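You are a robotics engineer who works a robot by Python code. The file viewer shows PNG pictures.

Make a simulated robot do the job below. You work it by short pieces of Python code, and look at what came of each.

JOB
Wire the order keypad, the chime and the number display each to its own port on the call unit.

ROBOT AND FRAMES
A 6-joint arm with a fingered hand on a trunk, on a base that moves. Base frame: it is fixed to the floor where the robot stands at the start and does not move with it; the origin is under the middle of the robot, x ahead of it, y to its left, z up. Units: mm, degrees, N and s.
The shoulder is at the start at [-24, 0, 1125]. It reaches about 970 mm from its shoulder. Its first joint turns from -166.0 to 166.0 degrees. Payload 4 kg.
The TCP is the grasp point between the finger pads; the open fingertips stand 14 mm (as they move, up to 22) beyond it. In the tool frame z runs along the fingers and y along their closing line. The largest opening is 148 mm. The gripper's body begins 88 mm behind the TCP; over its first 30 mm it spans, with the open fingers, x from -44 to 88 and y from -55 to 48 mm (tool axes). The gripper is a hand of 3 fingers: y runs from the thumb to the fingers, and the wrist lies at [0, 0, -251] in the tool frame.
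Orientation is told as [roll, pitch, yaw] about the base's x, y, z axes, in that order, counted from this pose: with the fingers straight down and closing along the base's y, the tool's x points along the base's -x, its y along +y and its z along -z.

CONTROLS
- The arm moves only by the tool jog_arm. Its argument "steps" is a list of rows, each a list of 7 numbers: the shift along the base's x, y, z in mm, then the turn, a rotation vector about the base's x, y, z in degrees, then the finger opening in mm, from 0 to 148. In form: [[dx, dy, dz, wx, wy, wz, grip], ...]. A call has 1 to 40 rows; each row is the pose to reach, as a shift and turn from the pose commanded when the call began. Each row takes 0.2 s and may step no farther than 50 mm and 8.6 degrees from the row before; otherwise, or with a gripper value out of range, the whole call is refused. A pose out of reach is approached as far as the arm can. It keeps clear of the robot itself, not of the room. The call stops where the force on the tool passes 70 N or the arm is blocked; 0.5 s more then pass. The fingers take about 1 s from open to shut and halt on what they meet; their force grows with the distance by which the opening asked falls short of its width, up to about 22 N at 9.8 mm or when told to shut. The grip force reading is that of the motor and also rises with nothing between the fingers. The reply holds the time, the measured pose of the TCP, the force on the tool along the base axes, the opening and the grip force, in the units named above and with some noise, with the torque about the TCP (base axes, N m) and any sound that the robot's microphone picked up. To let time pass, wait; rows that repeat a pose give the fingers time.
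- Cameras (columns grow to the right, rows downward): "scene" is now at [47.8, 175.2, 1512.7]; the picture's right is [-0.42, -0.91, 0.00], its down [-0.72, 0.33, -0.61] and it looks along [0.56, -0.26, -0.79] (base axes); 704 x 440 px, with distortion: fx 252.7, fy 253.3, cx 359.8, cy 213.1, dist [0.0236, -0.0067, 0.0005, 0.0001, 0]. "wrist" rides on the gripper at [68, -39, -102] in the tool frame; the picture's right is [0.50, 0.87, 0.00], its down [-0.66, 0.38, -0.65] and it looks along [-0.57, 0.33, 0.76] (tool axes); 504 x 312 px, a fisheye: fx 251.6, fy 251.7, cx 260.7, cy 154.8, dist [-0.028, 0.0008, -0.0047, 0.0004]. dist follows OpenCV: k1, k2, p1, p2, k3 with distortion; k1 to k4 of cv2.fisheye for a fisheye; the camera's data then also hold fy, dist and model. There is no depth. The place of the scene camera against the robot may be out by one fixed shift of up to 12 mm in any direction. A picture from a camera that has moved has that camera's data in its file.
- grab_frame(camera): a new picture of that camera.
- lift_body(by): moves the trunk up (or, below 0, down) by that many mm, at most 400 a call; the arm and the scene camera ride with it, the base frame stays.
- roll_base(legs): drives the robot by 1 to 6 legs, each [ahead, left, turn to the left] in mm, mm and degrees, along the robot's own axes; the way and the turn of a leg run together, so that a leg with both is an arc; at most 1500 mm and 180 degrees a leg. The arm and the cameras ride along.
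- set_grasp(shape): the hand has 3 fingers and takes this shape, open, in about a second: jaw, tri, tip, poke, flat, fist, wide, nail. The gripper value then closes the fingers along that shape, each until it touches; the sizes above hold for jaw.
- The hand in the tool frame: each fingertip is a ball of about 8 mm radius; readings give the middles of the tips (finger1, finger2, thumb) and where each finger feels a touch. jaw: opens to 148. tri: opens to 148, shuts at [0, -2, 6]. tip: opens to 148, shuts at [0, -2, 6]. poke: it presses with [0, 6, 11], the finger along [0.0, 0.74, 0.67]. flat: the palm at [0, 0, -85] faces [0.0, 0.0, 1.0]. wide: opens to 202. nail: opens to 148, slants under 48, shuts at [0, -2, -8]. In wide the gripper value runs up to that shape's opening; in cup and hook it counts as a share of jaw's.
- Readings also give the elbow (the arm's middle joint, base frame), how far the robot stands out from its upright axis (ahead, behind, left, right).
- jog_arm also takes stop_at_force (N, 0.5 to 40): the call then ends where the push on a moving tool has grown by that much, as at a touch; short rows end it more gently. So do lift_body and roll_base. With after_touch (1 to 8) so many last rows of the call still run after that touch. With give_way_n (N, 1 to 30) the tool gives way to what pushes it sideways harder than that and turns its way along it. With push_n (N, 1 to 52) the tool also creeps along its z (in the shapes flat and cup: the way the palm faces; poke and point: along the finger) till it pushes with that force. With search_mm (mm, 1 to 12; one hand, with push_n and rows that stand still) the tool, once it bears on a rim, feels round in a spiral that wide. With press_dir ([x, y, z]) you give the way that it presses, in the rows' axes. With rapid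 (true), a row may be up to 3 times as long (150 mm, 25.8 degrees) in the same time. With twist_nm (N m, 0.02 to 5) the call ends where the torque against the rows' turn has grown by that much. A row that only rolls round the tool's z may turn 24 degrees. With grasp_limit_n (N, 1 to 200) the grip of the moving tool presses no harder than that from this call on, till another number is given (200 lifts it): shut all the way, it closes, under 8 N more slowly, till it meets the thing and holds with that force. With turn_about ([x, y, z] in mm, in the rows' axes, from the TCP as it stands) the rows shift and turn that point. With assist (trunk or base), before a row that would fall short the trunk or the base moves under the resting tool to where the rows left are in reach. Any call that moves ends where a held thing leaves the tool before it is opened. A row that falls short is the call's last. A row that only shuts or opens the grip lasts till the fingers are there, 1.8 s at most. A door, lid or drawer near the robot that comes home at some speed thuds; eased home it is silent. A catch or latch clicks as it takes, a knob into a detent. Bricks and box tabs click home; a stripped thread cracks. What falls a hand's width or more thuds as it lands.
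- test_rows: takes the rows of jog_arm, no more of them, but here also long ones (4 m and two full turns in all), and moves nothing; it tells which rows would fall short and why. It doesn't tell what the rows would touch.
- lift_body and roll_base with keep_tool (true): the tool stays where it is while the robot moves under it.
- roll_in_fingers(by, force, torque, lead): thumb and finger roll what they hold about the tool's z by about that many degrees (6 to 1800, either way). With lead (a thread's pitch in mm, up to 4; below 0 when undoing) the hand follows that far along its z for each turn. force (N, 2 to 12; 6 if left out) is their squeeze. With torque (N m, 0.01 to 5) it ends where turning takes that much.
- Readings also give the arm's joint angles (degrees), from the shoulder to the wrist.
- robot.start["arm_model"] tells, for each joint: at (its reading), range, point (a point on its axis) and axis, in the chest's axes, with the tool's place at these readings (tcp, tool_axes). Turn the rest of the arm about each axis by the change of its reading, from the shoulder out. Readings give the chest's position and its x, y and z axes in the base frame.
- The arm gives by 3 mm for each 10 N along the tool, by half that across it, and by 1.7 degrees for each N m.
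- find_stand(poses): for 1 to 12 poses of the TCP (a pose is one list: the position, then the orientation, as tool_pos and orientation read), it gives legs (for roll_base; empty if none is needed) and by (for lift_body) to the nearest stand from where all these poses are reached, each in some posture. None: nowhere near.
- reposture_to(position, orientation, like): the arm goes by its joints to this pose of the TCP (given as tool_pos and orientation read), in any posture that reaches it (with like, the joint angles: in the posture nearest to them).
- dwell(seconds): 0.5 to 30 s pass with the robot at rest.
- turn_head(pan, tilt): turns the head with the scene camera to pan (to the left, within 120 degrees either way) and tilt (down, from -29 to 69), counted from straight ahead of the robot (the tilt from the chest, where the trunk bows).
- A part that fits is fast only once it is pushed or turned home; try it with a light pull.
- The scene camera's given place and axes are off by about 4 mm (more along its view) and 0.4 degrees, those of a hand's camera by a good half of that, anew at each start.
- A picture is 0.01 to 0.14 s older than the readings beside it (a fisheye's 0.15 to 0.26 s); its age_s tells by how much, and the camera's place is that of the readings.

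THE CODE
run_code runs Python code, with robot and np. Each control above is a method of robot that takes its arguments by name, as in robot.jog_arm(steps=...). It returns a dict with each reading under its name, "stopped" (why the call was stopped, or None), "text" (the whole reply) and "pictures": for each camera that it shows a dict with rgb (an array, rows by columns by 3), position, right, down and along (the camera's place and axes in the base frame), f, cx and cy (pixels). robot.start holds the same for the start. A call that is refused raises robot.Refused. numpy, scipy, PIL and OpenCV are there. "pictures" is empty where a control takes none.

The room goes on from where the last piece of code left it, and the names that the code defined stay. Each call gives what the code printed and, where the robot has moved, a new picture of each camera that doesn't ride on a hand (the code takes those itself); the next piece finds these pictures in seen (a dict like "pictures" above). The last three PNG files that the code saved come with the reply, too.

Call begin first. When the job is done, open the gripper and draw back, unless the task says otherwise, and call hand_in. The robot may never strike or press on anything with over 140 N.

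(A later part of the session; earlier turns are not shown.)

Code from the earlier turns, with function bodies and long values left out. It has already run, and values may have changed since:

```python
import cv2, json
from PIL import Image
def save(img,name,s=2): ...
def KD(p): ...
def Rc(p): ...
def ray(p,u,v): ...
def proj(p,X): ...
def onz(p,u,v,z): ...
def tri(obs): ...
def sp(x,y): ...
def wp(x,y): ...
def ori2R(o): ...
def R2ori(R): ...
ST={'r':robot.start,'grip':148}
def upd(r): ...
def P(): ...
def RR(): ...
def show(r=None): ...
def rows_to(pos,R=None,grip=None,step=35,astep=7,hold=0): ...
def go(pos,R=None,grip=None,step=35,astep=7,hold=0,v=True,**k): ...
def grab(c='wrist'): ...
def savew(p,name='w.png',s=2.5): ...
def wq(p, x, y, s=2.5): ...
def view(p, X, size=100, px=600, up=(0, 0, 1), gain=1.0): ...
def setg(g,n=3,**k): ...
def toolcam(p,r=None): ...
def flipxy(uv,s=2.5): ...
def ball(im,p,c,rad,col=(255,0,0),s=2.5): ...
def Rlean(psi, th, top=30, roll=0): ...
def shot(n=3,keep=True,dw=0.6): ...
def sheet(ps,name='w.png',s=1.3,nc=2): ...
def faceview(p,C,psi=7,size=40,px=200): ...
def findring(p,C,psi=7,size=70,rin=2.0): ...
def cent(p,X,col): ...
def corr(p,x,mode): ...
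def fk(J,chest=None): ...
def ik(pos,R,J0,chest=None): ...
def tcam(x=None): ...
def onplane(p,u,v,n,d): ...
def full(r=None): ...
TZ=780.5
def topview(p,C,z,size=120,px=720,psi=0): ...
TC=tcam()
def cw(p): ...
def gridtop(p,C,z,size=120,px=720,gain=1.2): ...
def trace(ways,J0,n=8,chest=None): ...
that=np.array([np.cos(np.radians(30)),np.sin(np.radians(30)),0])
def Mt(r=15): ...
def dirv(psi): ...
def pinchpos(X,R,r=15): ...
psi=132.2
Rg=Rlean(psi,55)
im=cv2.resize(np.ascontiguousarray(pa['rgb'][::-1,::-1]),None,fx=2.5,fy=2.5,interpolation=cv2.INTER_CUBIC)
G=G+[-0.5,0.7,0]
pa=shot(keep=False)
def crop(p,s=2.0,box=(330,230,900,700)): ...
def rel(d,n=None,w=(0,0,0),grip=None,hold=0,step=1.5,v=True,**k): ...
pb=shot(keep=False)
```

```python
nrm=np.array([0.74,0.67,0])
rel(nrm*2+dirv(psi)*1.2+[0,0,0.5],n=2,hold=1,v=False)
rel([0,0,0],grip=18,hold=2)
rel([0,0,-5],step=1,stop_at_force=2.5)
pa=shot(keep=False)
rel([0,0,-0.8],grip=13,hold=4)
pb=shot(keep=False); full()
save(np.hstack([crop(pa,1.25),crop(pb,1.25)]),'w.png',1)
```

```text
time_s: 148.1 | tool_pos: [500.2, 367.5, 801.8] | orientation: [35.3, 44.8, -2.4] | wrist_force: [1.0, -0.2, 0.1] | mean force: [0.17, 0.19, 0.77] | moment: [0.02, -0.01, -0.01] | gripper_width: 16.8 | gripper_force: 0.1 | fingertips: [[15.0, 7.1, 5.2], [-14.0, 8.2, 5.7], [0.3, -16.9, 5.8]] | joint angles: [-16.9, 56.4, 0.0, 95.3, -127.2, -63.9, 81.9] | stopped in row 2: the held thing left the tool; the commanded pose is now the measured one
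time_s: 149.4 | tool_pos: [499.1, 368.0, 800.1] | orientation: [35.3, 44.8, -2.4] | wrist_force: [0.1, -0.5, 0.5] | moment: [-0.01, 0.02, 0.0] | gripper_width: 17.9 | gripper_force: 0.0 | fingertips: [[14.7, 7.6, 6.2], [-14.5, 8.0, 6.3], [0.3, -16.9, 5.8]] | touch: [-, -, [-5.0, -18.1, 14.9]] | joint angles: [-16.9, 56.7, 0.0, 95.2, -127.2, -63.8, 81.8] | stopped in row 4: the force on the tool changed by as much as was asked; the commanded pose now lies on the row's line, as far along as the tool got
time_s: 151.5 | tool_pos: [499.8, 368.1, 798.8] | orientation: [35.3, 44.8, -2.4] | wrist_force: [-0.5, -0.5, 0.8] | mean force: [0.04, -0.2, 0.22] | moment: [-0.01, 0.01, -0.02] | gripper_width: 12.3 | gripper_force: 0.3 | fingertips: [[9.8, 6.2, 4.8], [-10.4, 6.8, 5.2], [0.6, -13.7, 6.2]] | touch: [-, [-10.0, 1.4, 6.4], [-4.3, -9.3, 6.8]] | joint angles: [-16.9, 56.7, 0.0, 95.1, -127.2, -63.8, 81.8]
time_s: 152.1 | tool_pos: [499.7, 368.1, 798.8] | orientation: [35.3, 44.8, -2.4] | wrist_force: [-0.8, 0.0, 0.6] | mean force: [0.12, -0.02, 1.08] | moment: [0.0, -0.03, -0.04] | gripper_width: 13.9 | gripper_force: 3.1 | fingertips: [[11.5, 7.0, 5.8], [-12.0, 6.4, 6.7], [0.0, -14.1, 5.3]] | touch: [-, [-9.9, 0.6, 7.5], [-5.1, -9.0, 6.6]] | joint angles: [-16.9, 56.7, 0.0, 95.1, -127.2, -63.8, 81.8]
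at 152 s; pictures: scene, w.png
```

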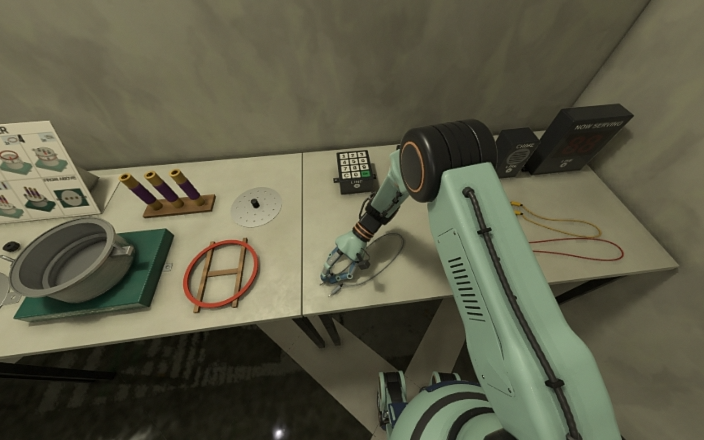

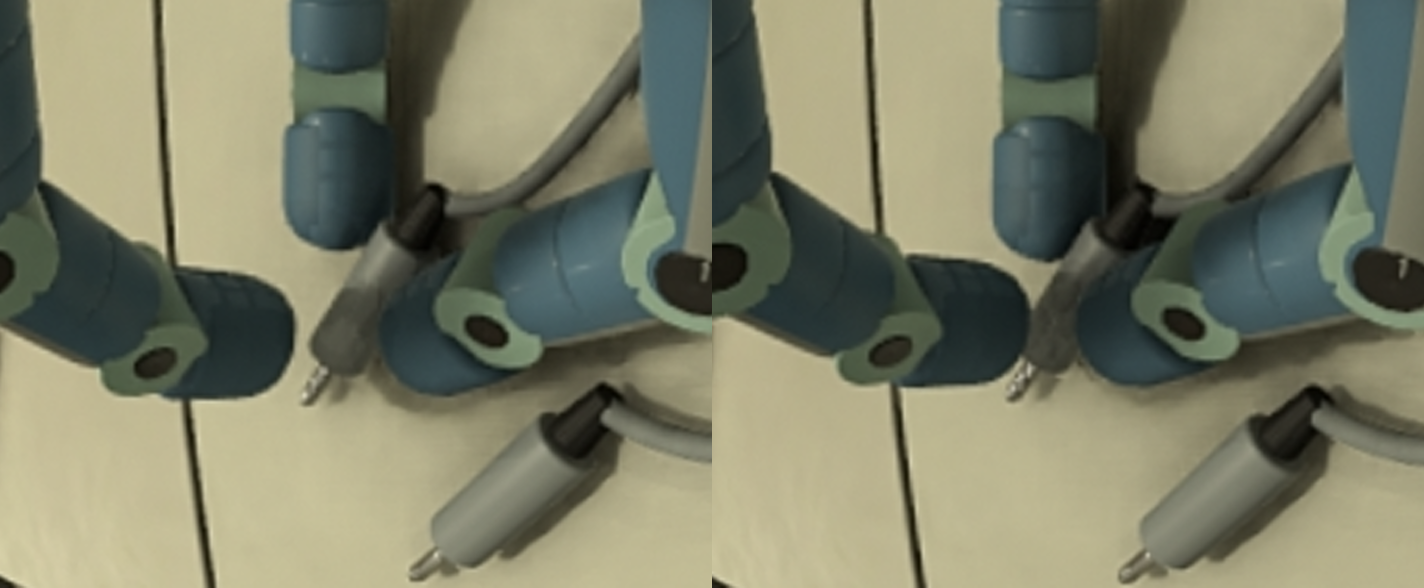

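```python
rel([0,0,-3],step=0.6,stop_at_force=3)
rel([0,0,0],grip=9,hold=5)
pa=shot(keep=False); full()
rel([0,0,0],grip=5,hold=5)
pb=shot(keep=False); full()
save(np.hstack([crop(pa,1.25),crop(pb,1.25)]),'w.png',1)
```

```text
time_s: 153.7 | tool_pos: [499.0, 367.0, 797.7] | orientation: [35.3, 44.8, -2.4] | wrist_force: [0.6, 0.5, 0.8] | moment: [0.0, 0.0, -0.04] | gripper_width: 13.1 | gripper_force: 0.7 | fingertips: [[12.3, 6.8, 6.6], [-11.9, 8.1, 6.3], [0.5, -14.3, 5.8]] | touch: [-, [-10.0, 0.3, 7.8], [-4.8, -10.7, 9.3]] | joint angles: [-16.8, 56.8, 0.0, 95.1, -127.2, -63.8, 81.7] | stopped in row 5: the force on the tool changed by as much as was asked; the commanded pose now lies on the row's line, as far along as the tool got
time_s: 155.6 | tool_pos: [499.4, 367.8, 799.1] | orientation: [35.5, 44.9, -2.4] | wrist_force: [0.7, 0.1, 1.3] | mean force: [0.15, 0.12, 0.53] | moment: [0.01, 0.03, -0.01] | gripper_width: 10.8 | gripper_force: 5.4 | fingertips: [[6.2, 3.5, 3.2], [-8.8, 6.8, 5.0], [-0.7, -12.0, 5.6]] | touch: [-, [-8.7, 2.6, 6.4], [-4.1, -8.1, 7.3]] | joint angles: [-16.9, 56.9, 0.0, 95.1, -127.2, -63.8, 81.7]
time_s: 156.2 | tool_pos: [499.4, 367.8, 799.1] | orientation: [35.5, 44.9, -2.4] | wrist_force: [-0.3, 0.1, 1.1] | mean force: [0.16, 0.61, 1.35] | moment: [0.0, 0.02, -0.02] | gripper_width: 11.4 | gripper_force: 4.0 | fingertips: [[6.2, 3.5, 3.2], [-8.8, 6.8, 5.0], [-0.7, -12.0, 5.6]] | touch: [-, [-9.6, 1.3, 5.7], [-4.0, -7.5, 5.6]] | joint angles: [-16.9, 56.9, 0.0, 95.1, -127.2, -63.8, 81.7]
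time_s: 157.9 | tool_pos: [499.3, 367.6, 799.2] | orientation: [35.4, 44.8, -2.4] | wrist_force: [-0.5, 1.4, 2.5] | mean force: [-0.04, -0.05, 1.81] | moment: [-0.01, 0.0, -0.02] | gripper_width: 10.3 | gripper_force: 11.5 | fingertips: [[1.6, -0.4, 0.2], [-9.2, 5.2, 5.5], [0.0, -10.0, 5.4]] | touch: [-, [-7.1, 2.4, 5.7], [-3.6, -7.8, 6.3]] | joint angles: [-16.9, 56.8, 0.0, 95.1, -127.2, -63.8, 81.7]
time_s: 158.5 | tool_pos: [499.3, 367.6, 799.2] | orientation: [35.4, 44.8, -2.4] | wrist_force: [-0.4, 0.3, 1.8] | mean force: [0.17, -0.08, 2.3] | moment: [0.0, 0.0, -0.01] | gripper_width: 10.1 | gripper_force: 11.5 | fingertips: [[1.9, 0.7, 0.9], [-9.2, 6.4, 5.0], [0.0, -10.0, 5.4]] | touch: [-, [-6.7, 2.2, 6.1], [-2.9, -8.2, 5.8]] | joint angles: [-16.9, 56.8, 0.0, 95.1, -127.2, -63.8, 81.7]
at 158 s; pictures: scene, w.png
```

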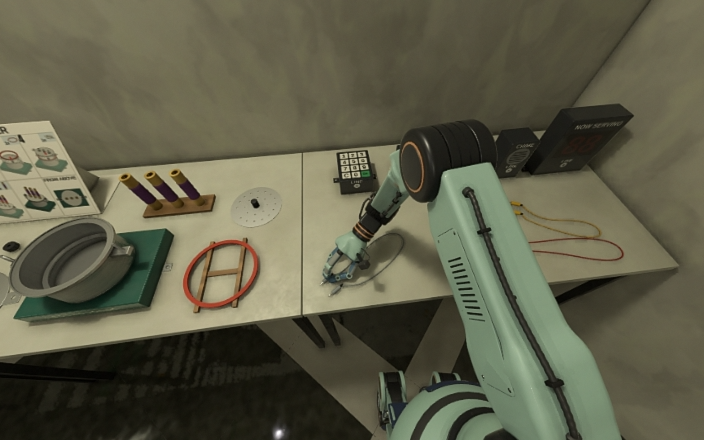

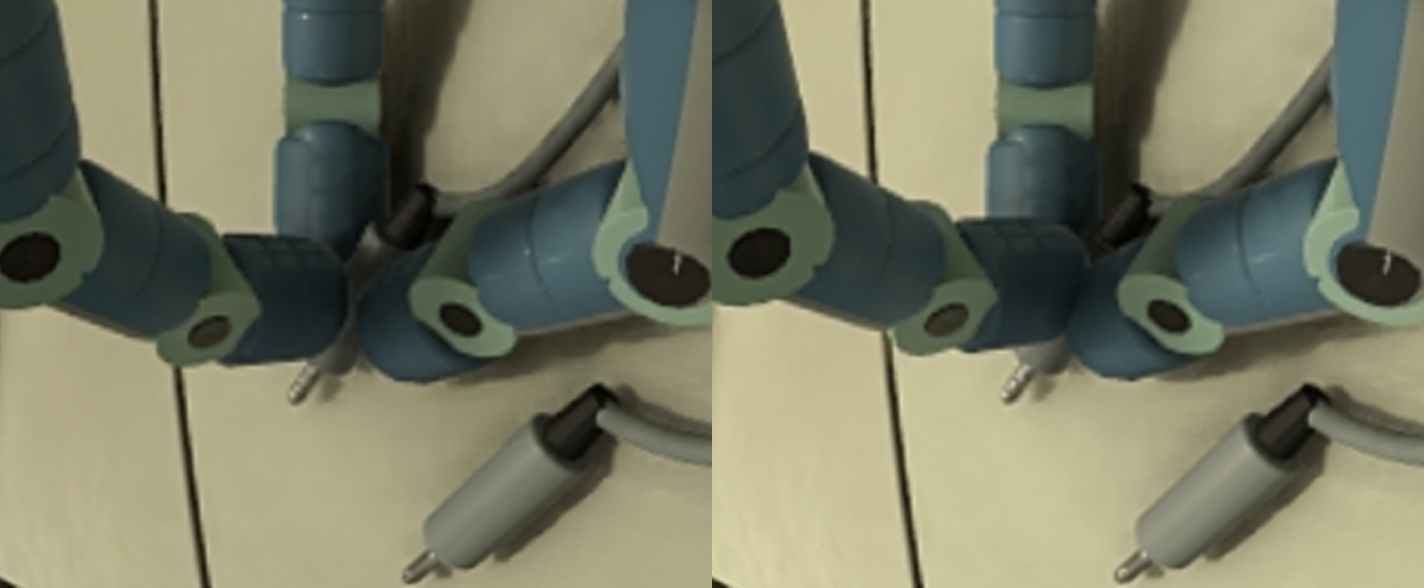

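```python
rel([0,0,12],step=3,hold=1)
pa=shot(keep=False)
rel([0,0,35],step=7,hold=1)
pb=shot(keep=False); full()
save(np.hstack([crop(pa,1.25),crop(pb,1.25)]),'w.png',1)
s=grab('scene'); save(view(s,P(),200,700),'s.png',1)
```

```text
time_s: 160.0 | tool_pos: [498.9, 367.2, 810.5] | orientation: [35.4, 44.8, -2.4] | wrist_force: [1.1, -0.1, -0.4] | moment: [0.01, -0.02, 0.01] | gripper_width: 7.2 | gripper_force: 11.4 | fingertips: [[5.6, 3.3, 2.8], [-7.4, 1.9, 3.9], [0.0, -8.0, 3.8]] | joint angles: [-16.9, 55.1, 0.0, 96.1, -127.5, -64.2, 82.4] | stopped in row 5: the held thing left the tool; the commanded pose is now the measured one
time_s: 162.2 | tool_pos: [498.6, 367.4, 845.9] | orientation: [35.4, 44.8, -2.5] | wrist_force: [0.0, 0.2, 0.0] | moment: [0.02, 0.01, 0.03] | gripper_width: 5.5 | gripper_force: 0.0 | fingertips: [[9.0, 5.2, 6.5], [-9.1, 5.9, 6.6], [0.2, -11.2, 5.8]] | joint angles: [-17.1, 50.5, 0.0, 98.4, -128.2, -65.5, 84.5]
time_s: 162.8 | tool_pos: [498.8, 367.5, 845.4] | orientation: [35.4, 45.0, -2.4] | wrist_force: [0.4, -0.6, -0.7] | mean force: [-0.35, -0.22, 0.21] | moment: [0.02, 0.0, 0.0] | gripper_width: 5.5 | gripper_force: 0.1 | fingertips: [[9.0, 5.2, 6.5], [-9.1, 5.9, 6.6], [0.2, -11.2, 5.8]] | joint angles: [-17.1, 50.6, 0.0, 98.3, -128.2, -65.5, 84.5]
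at 163 s; pictures: scene, w.png, s.png
```

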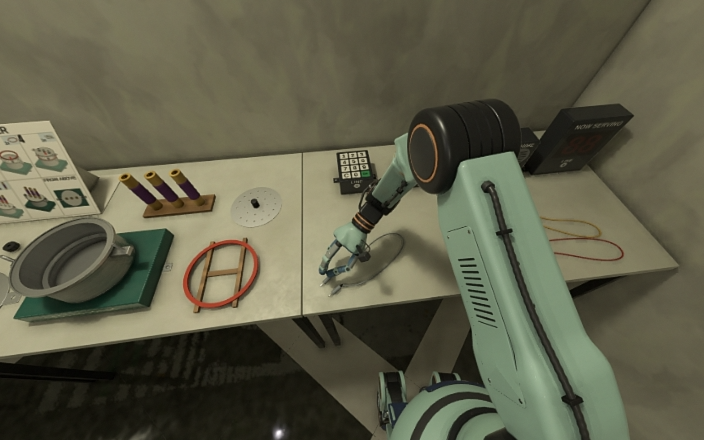

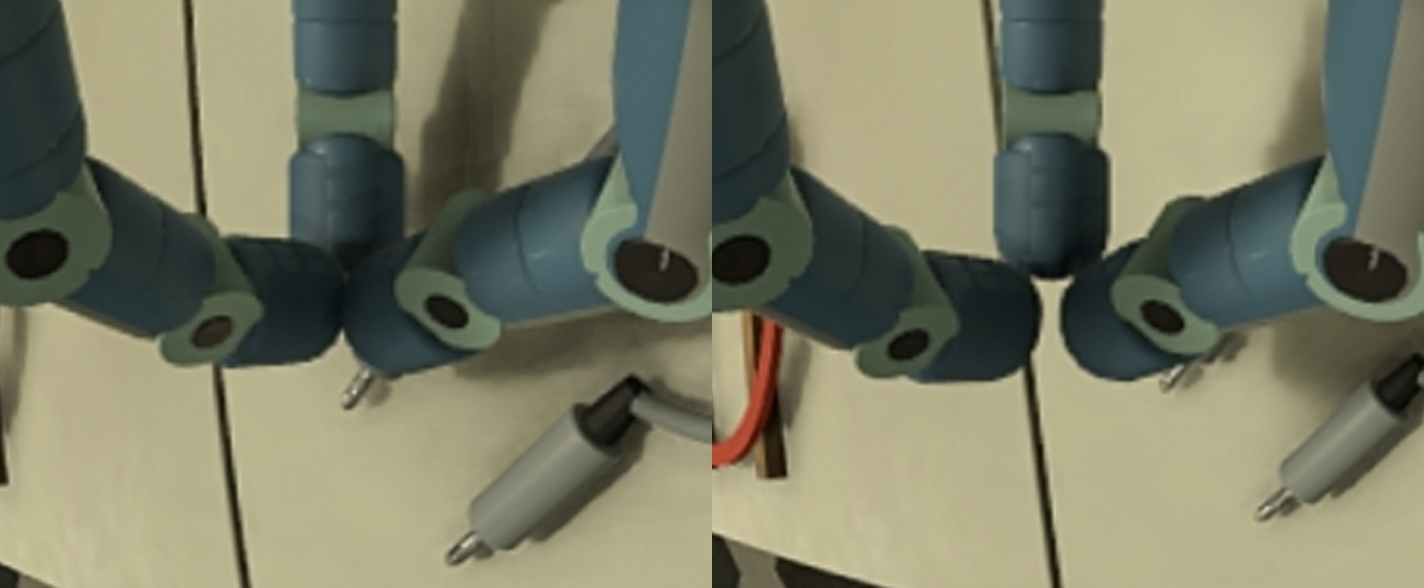

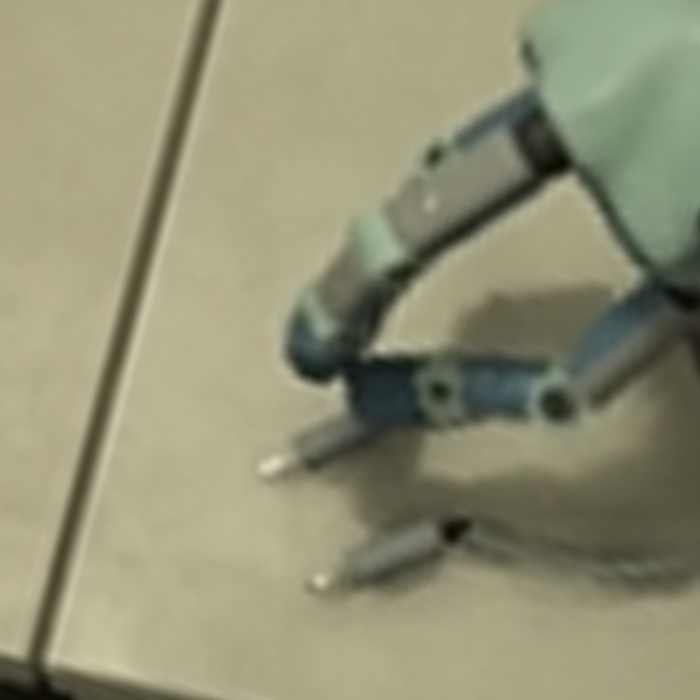

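```python
rel([0,0,0],grip=24,hold=3,v=False)
go(pinchpos(G+[0,0,13],Rg),Rg,hold=2,step=8)
pb=shot(keep=False)
def tipsw(): return [P()+RR()@np.array(t) for t in ST['r']['fingertips']]
save(np.hstack([crop(pb,1.53)[:720],gridtop(cw(pb),[490,370],TZ+5.3,80)[:719]]),'w.png',1)
print(tipsw())
```

```text
t 165.6 pos [498.8, 365.9, 808.9] ori [35.5, 45.0, -2.9] F [-0.3, 0.7, 0.5] M [0.01, 0.0, -0.01] w 23.9 gf 0.1 stop None J [-16.6, 55.3, 0.0, 96.3, -127.1, -64.0, 82.1]
[array([487.8, 377.3, 821.6]), array([512.7, 376.3, 797.5]), array([486.8, 353.9, 797.3])]
at 166 s; pictures: scene, w.png
```

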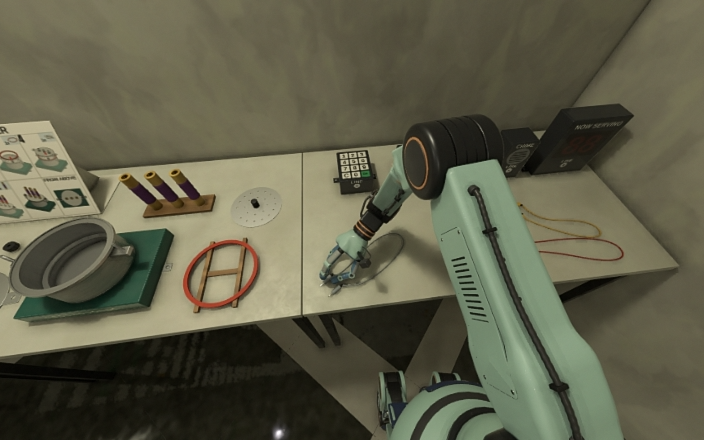

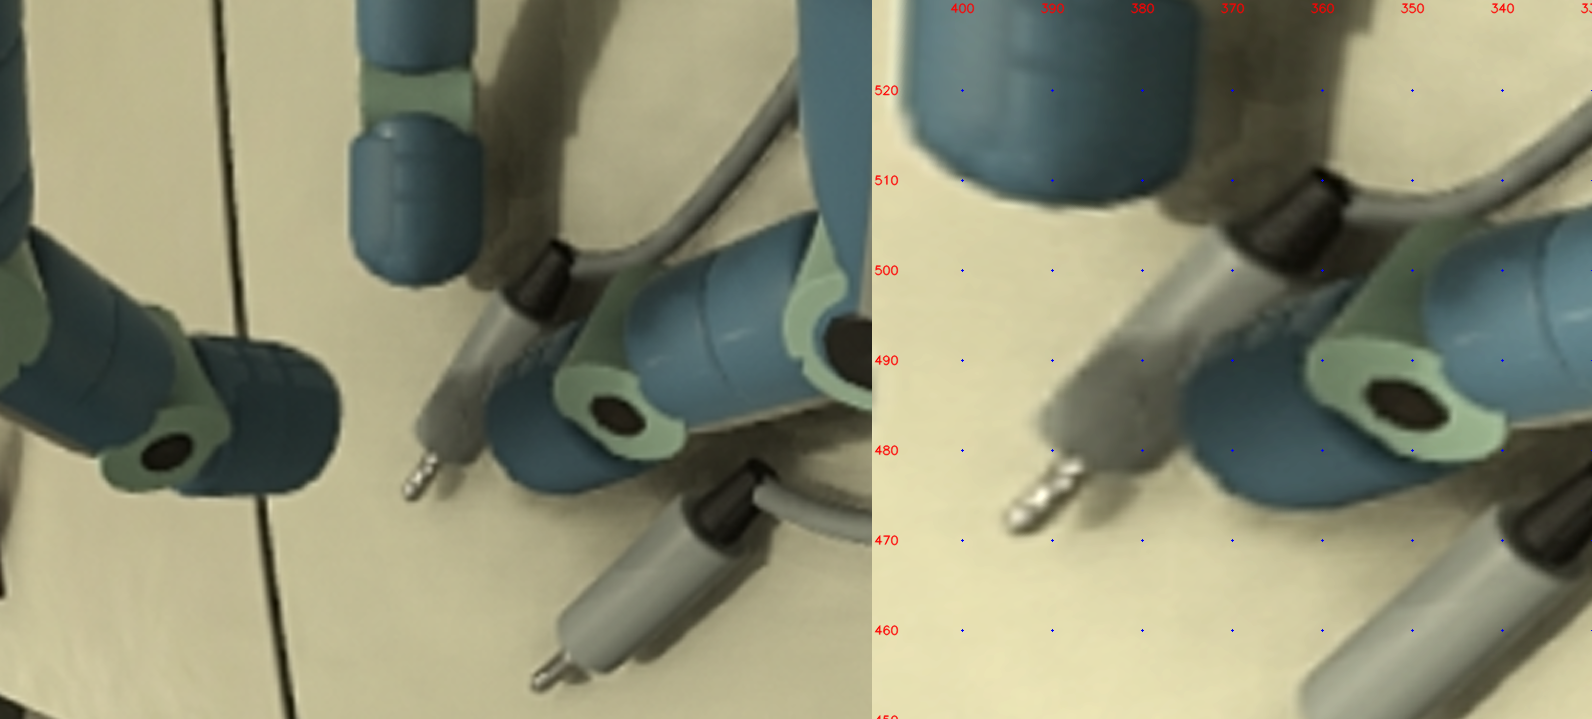

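```python
psi=136.8; Rg=Rlean(psi,55); G=np.array([504,364,TZ+5.3])+dirv(psi)*7.5
go(pinchpos(G+[0,0,12],Rg,13),Rg,hold=2,step=3,v=False)
go(pinchpos(G+[0,0,8],Rg,13),Rg,hold=2,step=3,grip=20)
rel([0,0,0],grip=16.5,hold=2)
rel([0,0,-8],step=1,stop_at_force=3)
pa=shot(keep=False)
rel([0,0,-1.5],n=1,grip=10.5,hold=4)
pb=shot(keep=False,n=1); full()
rel([0,0,8],step=2,hold=1)
pc=shot(keep=False,n=1); full()
save(np.hstack([crop(q,1.4,(420,300,800,620)) for q in(pa,pb,pc)]),'w.png',1)
```

```text
t 168.2 pos [500.0, 370.2, 803.0] ori [35.4, 45.1, 1.9] F [-0.4, 0.0, 1.1] M [0.03, -0.02, 0.01] w 19.4 gf 0.0 stop None J [-17.7, 57.5, 0.0, 91.8, -131.1, -66.6, 83.4]
time_s: 169.1 | tool_pos: [500.1, 370.2, 803.1] | orientation: [35.6, 45.2, 1.9] | wrist_force: [0.2, 0.3, -0.4] | mean force: [0.09, -0.23, 0.25] | moment: [-0.01, 0.0, -0.01] | gripper_width: 17.3 | gripper_force: 0.2 | fingertips: [[14.3, 7.4, 5.6], [-14.2, 8.1, 5.8], [0.8, -15.7, 6.8]] | joint angles: [-17.7, 57.5, 0.0, 91.8, -131.1, -66.6, 83.4]
time_s: 170.8 | tool_pos: [500.0, 370.3, 799.0] | orientation: [35.3, 45.1, 1.8] | wrist_force: [-0.2, -0.6, 1.5] | moment: [-0.03, 0.02, 0.0] | gripper_width: 15.8 | gripper_force: 0.1 | fingertips: [[14.3, 7.4, 5.6], [-14.2, 8.1, 5.8], [-0.4, -14.8, 5.7]] | touch: [-, -, [-4.8, -16.1, 14.7]] | joint angles: [-17.7, 58.0, 0.0, 91.5, -131.0, -66.5, 83.3] | stopped in row 6: the force on the tool changed by as much as was asked; the commanded pose now lies on the row's line, as far along as the tool got
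time_s: 172.9 | tool_pos: [500.0, 368.6, 797.5] | orientation: [35.5, 45.2, 1.9] | wrist_force: [1.2, 0.5, 3.0] | mean force: [0.28, 0.03, 1.85] | moment: [-0.02, -0.05, -0.01] | gripper_width: 13.0 | gripper_force: 8.3 | fingertips: [[4.1, 1.4, 0.7], [-6.5, 8.0, 3.7], [-0.6, -11.5, 3.6]] | touch: [-, [-6.2, 2.7, 7.3], [-2.5, -6.5, 5.3]] | joint angles: [-17.7, 58.2, 0.0, 91.4, -131.0, -66.4, 83.2]
time_s: 173.5 | tool_pos: [500.1, 368.2, 797.8] | orientation: [35.5, 45.2, 1.9] | wrist_force: [0.6, -0.7, 3.7] | mean force: [0.61, -0.95, 3.22] | moment: [-0.01, -0.05, 0.02] | gripper_width: 11.2 | gripper_force: 2.5 | fingertips: [[5.2, 3.4, 2.8], [-6.5, 8.0, 3.7], [-0.1, -10.7, 4.5]] | touch: [-, [-6.3, 2.6, 5.6], [-3.7, -8.5, 7.0]] | joint angles: [-17.7, 58.1, 0.0, 91.4, -131.0, -66.5, 83.2]
time_s: 175.1 | tool_pos: [500.2, 368.9, 805.3] | orientation: [35.5, 45.2, 1.9] | wrist_force: [0.1, 0.9, -0.2] | moment: [-0.01, 0.0, 0.02] | gripper_width: 10.6 | gripper_force: 0.0 | fingertips: [[10.0, 5.3, 6.6], [-11.0, 6.6, 5.8], [-0.3, -12.2, 5.8]] | joint angles: [-17.8, 57.1, 0.0, 91.9, -131.1, -66.7, 83.6] | stopped in row 5: the held thing left the tool; the commanded pose is now the measured one
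time_s: 175.7 | tool_pos: [500.2, 368.9, 805.3] | orientation: [35.5, 45.2, 1.9] | wrist_force: [0.2, 0.1, -0.1] | mean force: [0.05, 0.04, -0.16] | moment: [-0.02, 0.02, 0.0] | gripper_width: 11.2 | gripper_force: 0.1 | fingertips: [[11.7, 6.8, 5.9], [-11.0, 6.6, 5.8], [-0.3, -12.2, 5.8]] | joint angles: [-17.8, 57.1, 0.0, 91.9, -131.1, -66.7, 83.6]
at 176 s; pictures: scene, w.png
```

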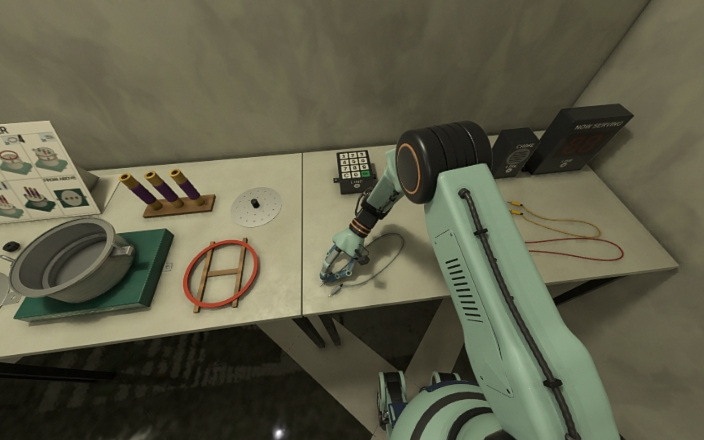

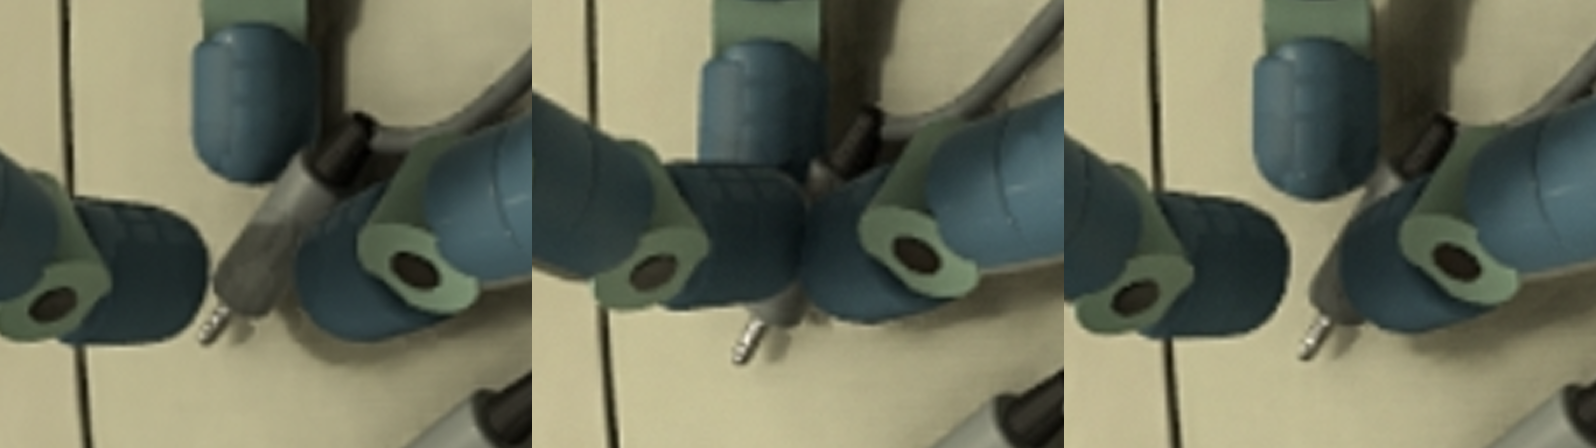

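```python
rel([0,0,0],grip=24,hold=2,v=False)
rel([0,0,110],step=25,v=False)
Rv=ori2R([0,0,-43])
J,e=ik([495,375,900],Rv,[-42,25,0,120,-11,28,8]); print(J,e)
r=upd(robot.reposture_to(position=[495,375,900],orientation=[0,0,-43],like=[float(x) for x in J])); show()
go([495,375,825],Rv,grip=36,hold=2)
pb=shot(keep=False)
save(np.hstack([crop(pb,1.53)[:720],gridtop(cw(pb),[490,370],TZ+5.5,80)[:719]]),'w.png',1)
```

```text
[-42.7  28.    0.  111.6  -9.1  35.    3.1] 3.0499004254336974e-13
t 181.3 pos [495.0, 374.7, 899.7] ori [0.4, -0.1, -43.0] F [-0.5, -0.5, 0.8] M [-0.03, 0.02, -0.05] w 24.5 gf 0.0 stop None J [-42.7, 27.9, 0.0, 111.9, -9.3, 34.6, 3.2]
t 182.4 pos [493.2, 373.9, 825.8] ori [-0.4, 0.3, -42.9] F [0.5, -0.3, -0.1] M [-0.01, -0.01, -0.01] w 36.3 gf 0.1 stop None J [-41.7, 37.3, 0.0, 111.3, -10.8, 26.4, 4.4]
at 183 s; pictures: scene, w.png
```

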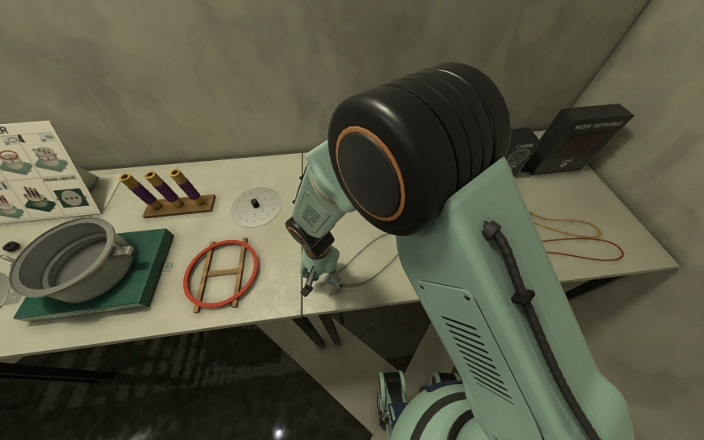

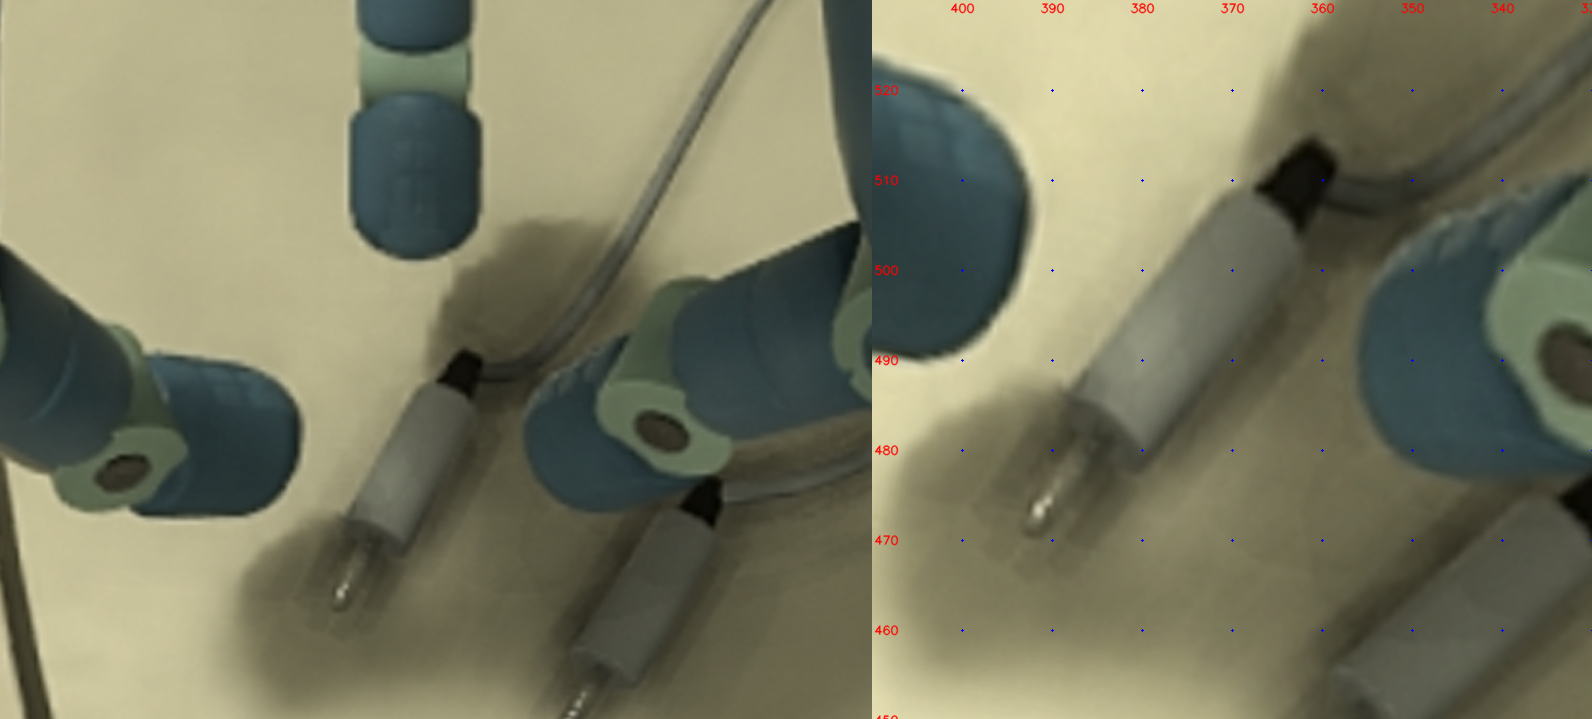

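```python
Rv=ori2R([0,0,-37.8]); C=np.array([494.2,374.5,0])+4.8*dirv(52.2)
go([C[0],C[1],810],Rv,grip=27,hold=2,step=5)
rel([0,0,-20],step=2,stop_at_force=3)
pa=shot(keep=False,n=1)
rel([0,0,0],grip=12,hold=4)
pb=shot(keep=False,n=1); full()
rel([0,0,12],step=4,hold=1)
pc=shot(keep=False,n=1); full()
save(np.hstack([crop(q,1.4,(420,300,800,640)) for q in(pa,pb,pc)]),'w.png',1)
```

```text
t 184.3 pos [498.5, 380.0, 808.9] ori [-0.3, -0.1, -37.9] F [-0.1, 0.0, -0.5] M [0.02, -0.04, 0.01] w 27.9 gf 0.1 stop None J [-41.9, 40.1, 0.0, 109.5, -12.3, 25.5, 0.8]
time_s: 186.6 | tool_pos: [499.3, 379.1, 794.6] | orientation: [-0.2, -0.1, -37.9] | wrist_force: [-0.2, 0.2, -0.7] | moment: [0.05, 0.0, 0.01] | gripper_width: 27.9 | gripper_force: 0.2 | fingertips: [[18.1, 10.5, 5.8], [-17.7, 10.0, 4.5], [0.6, -21.7, 6.2]] | touch: [[15.3, 14.2, 15.3], -, -] | joint angles: [-41.6, 41.9, 0.0, 109.1, -12.9, 24.0, 1.3] | stopped in row 9: the force on the tool changed by as much as was asked; the commanded pose now lies on the row's line, as far along as the tool got
time_s: 189.1 | tool_pos: [499.3, 379.1, 794.9] | orientation: [-0.3, -0.1, -37.9] | wrist_force: [-0.7, -0.7, 0.4] | mean force: [-0.17, -0.05, 1.19] | moment: [-0.05, 0.01, 0.04] | gripper_width: 15.8 | gripper_force: 8.3 | fingertips: [[4.7, 6.9, 2.8], [-7.2, 7.6, 3.1], [-0.1, -14.3, 5.3]] | touch: [-, -, [-0.3, -9.2, 6.7]] | joint angles: [-41.6, 41.8, 0.0, 109.1, -12.9, 24.0, 1.3]
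time_s: 189.7 | tool_pos: [499.3, 379.1, 795.0] | orientation: [-0.3, -0.1, -37.9] | wrist_force: [-0.4, -0.2, 2.3] | mean force: [-0.05, -0.44, 1.79] | moment: [-0.03, 0.01, -0.01] | gripper_width: 15.2 | gripper_force: 7.9 | fingertips: [[5.4, 6.8, 2.4], [-7.2, 7.6, 3.1], [-0.1, -14.3, 5.3]] | touch: [-, -, [0.3, -8.1, 7.0]] | joint angles: [-41.7, 41.8, 0.0, 109.1, -12.9, 24.1, 1.3]
time_s: 190.9 | tool_pos: [500.1, 378.6, 805.9] | orientation: [-0.2, -0.1, -37.9] | wrist_force: [-0.9, 0.1, 0.2] | moment: [-0.01, -0.05, 0.02] | gripper_width: 15.1 | gripper_force: 8.0 | fingertips: [[5.4, 6.8, 2.4], [-7.2, 7.6, 3.1], [-0.1, -15.3, 4.5]] | touch: [[4.6, 3.4, 7.9], [-4.8, 2.6, 7.8], [0.6, -9.1, 6.6]] | joint angles: [-41.8, 40.3, 0.0, 109.5, -12.4, 25.2, 0.9]
time_s: 191.5 | tool_pos: [500.1, 378.6, 805.8] | orientation: [-0.2, -0.1, -37.9] | wrist_force: [-1.0, 0.0, 0.4] | mean force: [0.07, -0.12, -0.23] | moment: [-0.01, -0.01, -0.02] | gripper_width: 14.4 | gripper_force: 5.7 | fingertips: [[5.4, 6.8, 2.4], [-7.7, 6.4, 2.8], [0.2, -13.6, 4.8]] | touch: [[3.7, 3.3, 7.0], -, [-0.2, -8.1, 7.9]] | joint angles: [-41.8, 40.3, 0.0, 109.5, -12.4, 25.2, 0.9]
at 192 s; pictures: scene, w.png
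```

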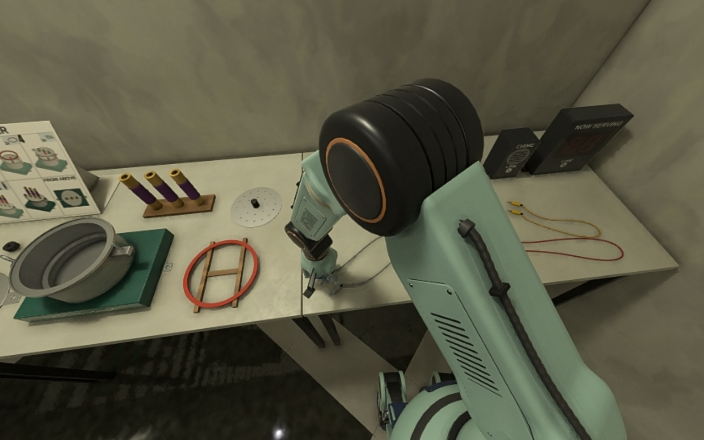

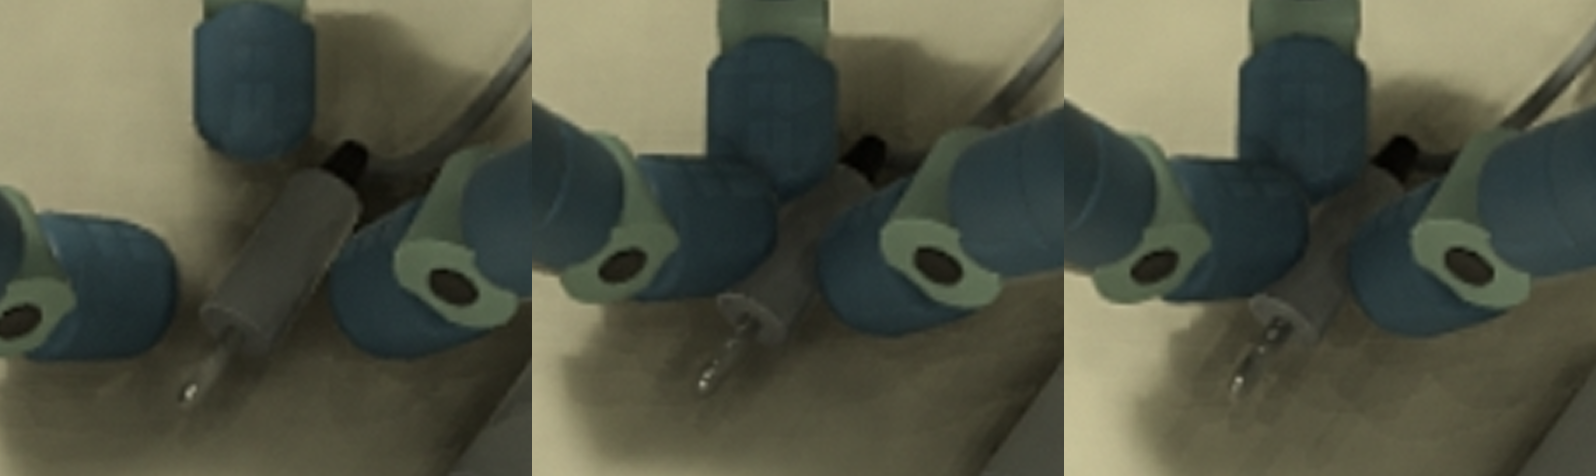

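```python
ps=[]
for i in range(3):
    ps.append(shot(keep=False,n=1,dw=4)); full()
save(np.hstack([np.clip(crop(q,1.4,(420,300,800,640))*1.6,0,255) for q in ps]),'w.png',1)
```

```text
time_s: 195.5 | tool_pos: [500.2, 378.6, 805.8] | orientation: [-0.2, -0.1, -37.9] | wrist_force: [-0.3, 0.3, -0.5] | mean force: [-0.09, -0.04, -0.05] | moment: [-0.01, 0.01, 0.0] | gripper_width: 14.5 | gripper_force: 5.8 | fingertips: [[5.4, 6.8, 2.4], [-7.7, 6.4, 2.8], [-0.5, -14.7, 4.6]] | touch: [[4.3, 3.6, 7.6], -, [-0.2, -9.0, 8.3]] | joint angles: [-41.8, 40.3, 0.0, 109.5, -12.4, 25.2, 0.9]
time_s: 199.5 | tool_pos: [500.1, 378.6, 805.8] | orientation: [-0.2, -0.1, -37.9] | wrist_force: [0.7, 0.2, 0.3] | mean force: [0.08, -0.04, -0.02] | moment: [-0.01, 0.01, -0.01] | gripper_width: 14.5 | gripper_force: 6.0 | fingertips: [[5.4, 6.8, 2.4], [-7.7, 6.4, 2.8], [-0.5, -14.7, 4.6]] | touch: [[3.7, 3.1, 6.9], -, [0.1, -9.3, 7.5]] | joint angles: [-41.8, 40.3, 0.0, 109.5, -12.4, 25.2, 0.9]
time_s: 203.5 | tool_pos: [500.1, 378.6, 805.8] | orientation: [-0.2, -0.1, -37.9] | wrist_force: [0.3, -0.7, -0.1] | mean force: [-0.13, 0.03, -0.03] | moment: [0.01, 0.0, 0.03] | gripper_width: 14.5 | gripper_force: 6.3 | fingertips: [[5.4, 6.8, 2.4], [-7.7, 6.4, 2.8], [-0.5, -14.7, 4.6]] | touch: [[3.5, 2.6, 7.0], -, [0.0, -9.4, 8.2]] | joint angles: [-41.8, 40.3, 0.0, 109.5, -12.4, 25.2, 0.9]
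at 204 s; pictures: scene, w.png
```

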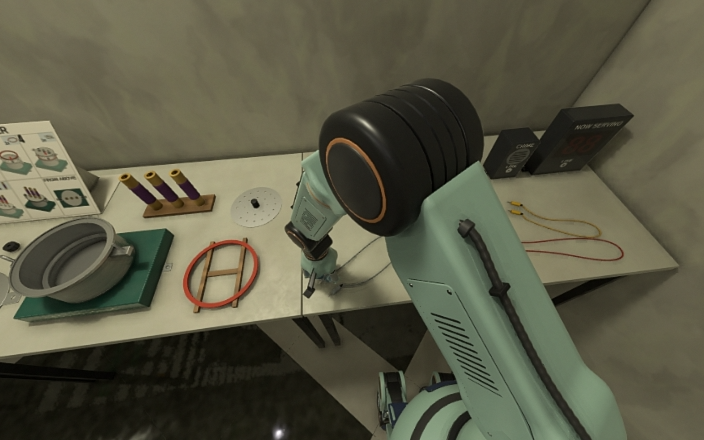

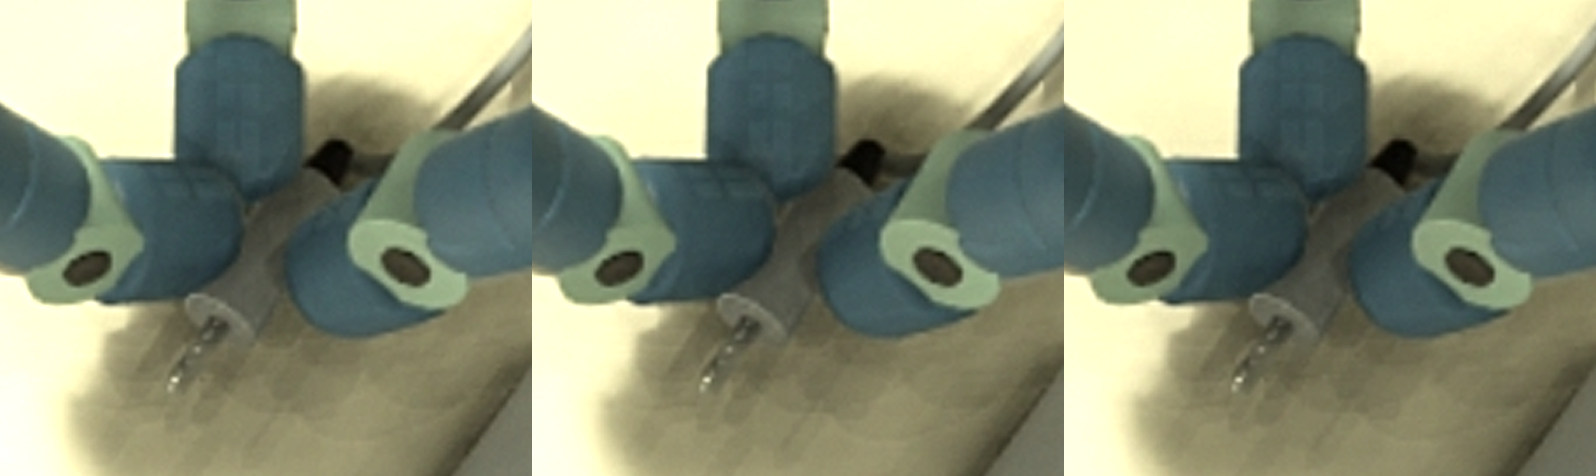

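```python
rel([0,0,35],step=10,v=False)
go([560,340,845],ori2R([0,0,-100]),step=15,astep=5)
go([690,278,830],ori2R([0,0,-173]),step=15,astep=5,hold=2); full()
pa=shot(keep=False,n=1); savew(pa)
```

```text
t 207.8 pos [559.5, 338.7, 845.6] ori [0.4, -0.3, -100.0] F [0.4, 0.3, -0.8] M [-0.03, 0.02, 0.0] w 14.5 gf 5.9 stop None J [-34.2, 36.6, 0.0, 105.7, -9.0, 31.5, 51.8]
t 211.3 pos [690.4, 279.0, 830.5] ori [-0.2, 0.3, -173.0] F [0.8, -0.6, -0.1] M [0.0, 0.02, 0.0] w 14.5 gf 6.2 stop None J [-21.7, 46.5, 0.0, 85.0, -4.2, 41.0, 107.8]
time_s: 211.3 | tool_pos: [690.4, 279.0, 830.5] | orientation: [-0.2, 0.3, -173.0] | wrist_force: [0.8, -0.6, -0.1] | mean force: [0.19, -0.14, 0.12] | moment: [0.0, 0.02, 0.0] | gripper_width: 14.5 | gripper_force: 6.2 | fingertips: [[5.4, 6.8, 2.4], [-7.7, 6.4, 2.8], [-0.5, -14.7, 4.6]] | touch: [[4.0, 2.7, 8.3], [-4.9, 3.7, 7.9], [0.1, -9.4, 7.6]] | joint angles: [-21.7, 46.5, 0.0, 85.0, -4.2, 41.0, 107.8]
at 212 s; pictures: scene, w.png
```

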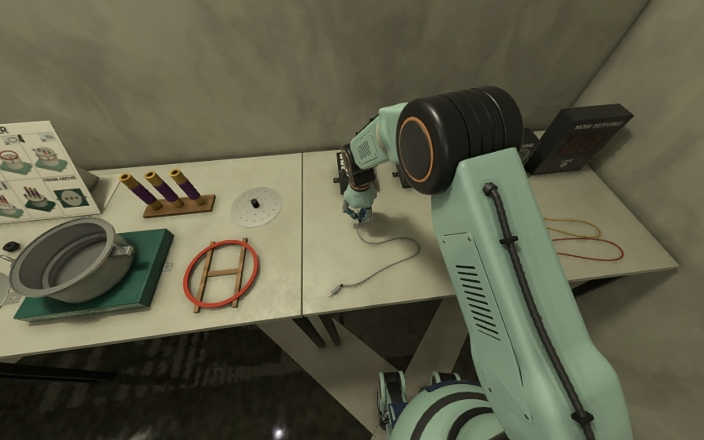

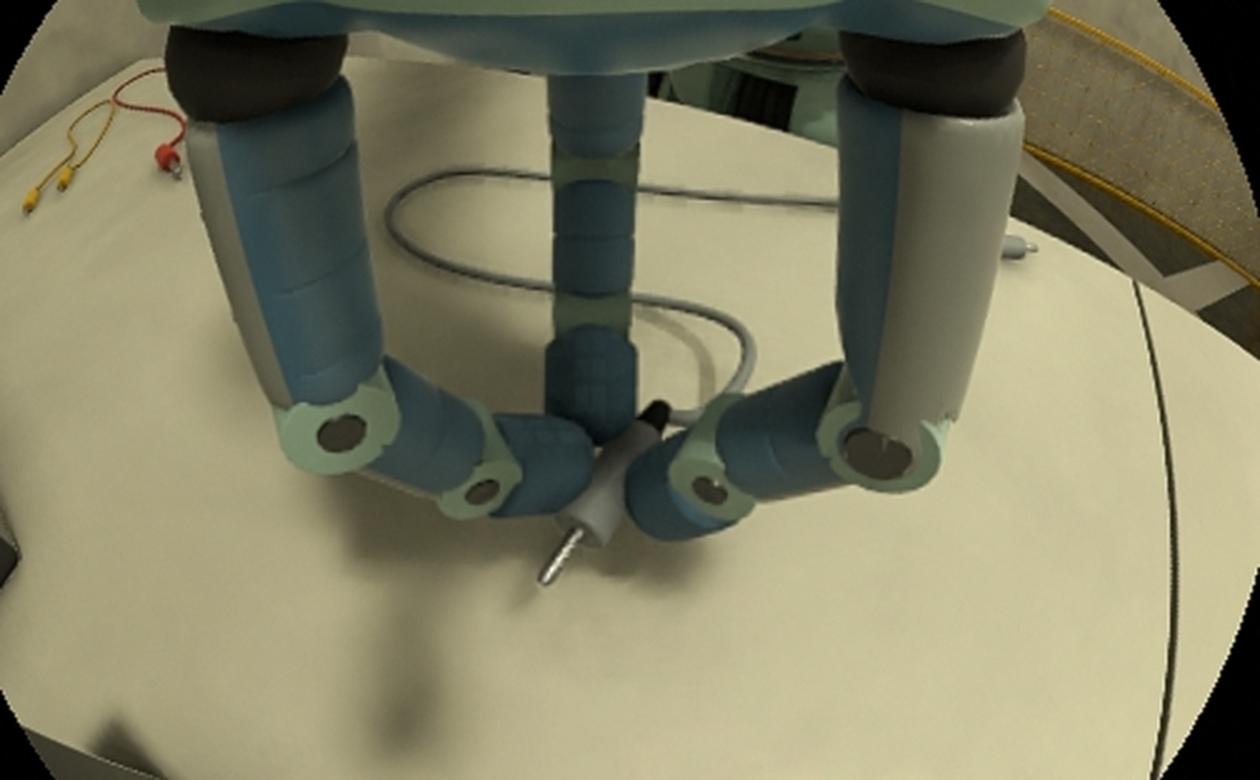

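```python
go([705,280,806],ori2R([0,0,-173]),step=8,hold=1)
rel([0,0,-16],step=1.5,stop_at_force=2)
rel([0,0,0],grip=20,hold=3,v=False)
rel([0,0,0],grip=32,hold=2,v=False)
rel([0,0,25],step=6,hold=2,v=False)
pb=shot(keep=False); show()
savew(pb); save(gridtop(cw(pb),[705,282],TZ+5.5,100),'t.png',1)
```

```text
t 213.1 pos [703.4, 279.1, 803.8] ori [-0.2, -0.2, -172.9] F [0.1, 0.4, -1.1] M [0.0, -0.01, 0.02] w 14.5 gf 5.6 stop None J [-21.1, 51.3, 0.0, 79.7, -3.8, 42.1, 106.8]
time_s: 215.3 | tool_pos: [704.4, 280.4, 796.4] | orientation: [-0.2, -0.2, -172.9] | wrist_force: [0.6, -0.6, 0.1] | moment: [0.01, 0.01, 0.0] | gripper_width: 14.4 | gripper_force: 6.0 | fingertips: [[5.4, 6.8, 2.4], [-7.7, 6.4, 2.8], [-0.5, -14.7, 4.6]] | touch: [[4.3, 2.9, 7.3], [-5.9, 3.0, 7.3], [-0.5, -9.1, 7.3]] | joint angles: [-21.1, 52.2, 0.0, 79.4, -3.8, 41.4, 106.9] | stopped in row 8: the force on the tool changed by as much as was asked; the commanded pose now lies on the row's line, as far along as the tool got
t 219.7 pos [704.4, 280.5, 821.5] ori [-0.2, -0.2, -172.9] F [-0.8, -0.1, 0.1] M [0.04, 0.0, 0.0] w 30.1 gf 0.2 stop None J [-21.2, 49.5, 0.0, 80.2, -3.7, 43.3, 106.8]
at 220 s; pictures: scene, w.png, t.png
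```

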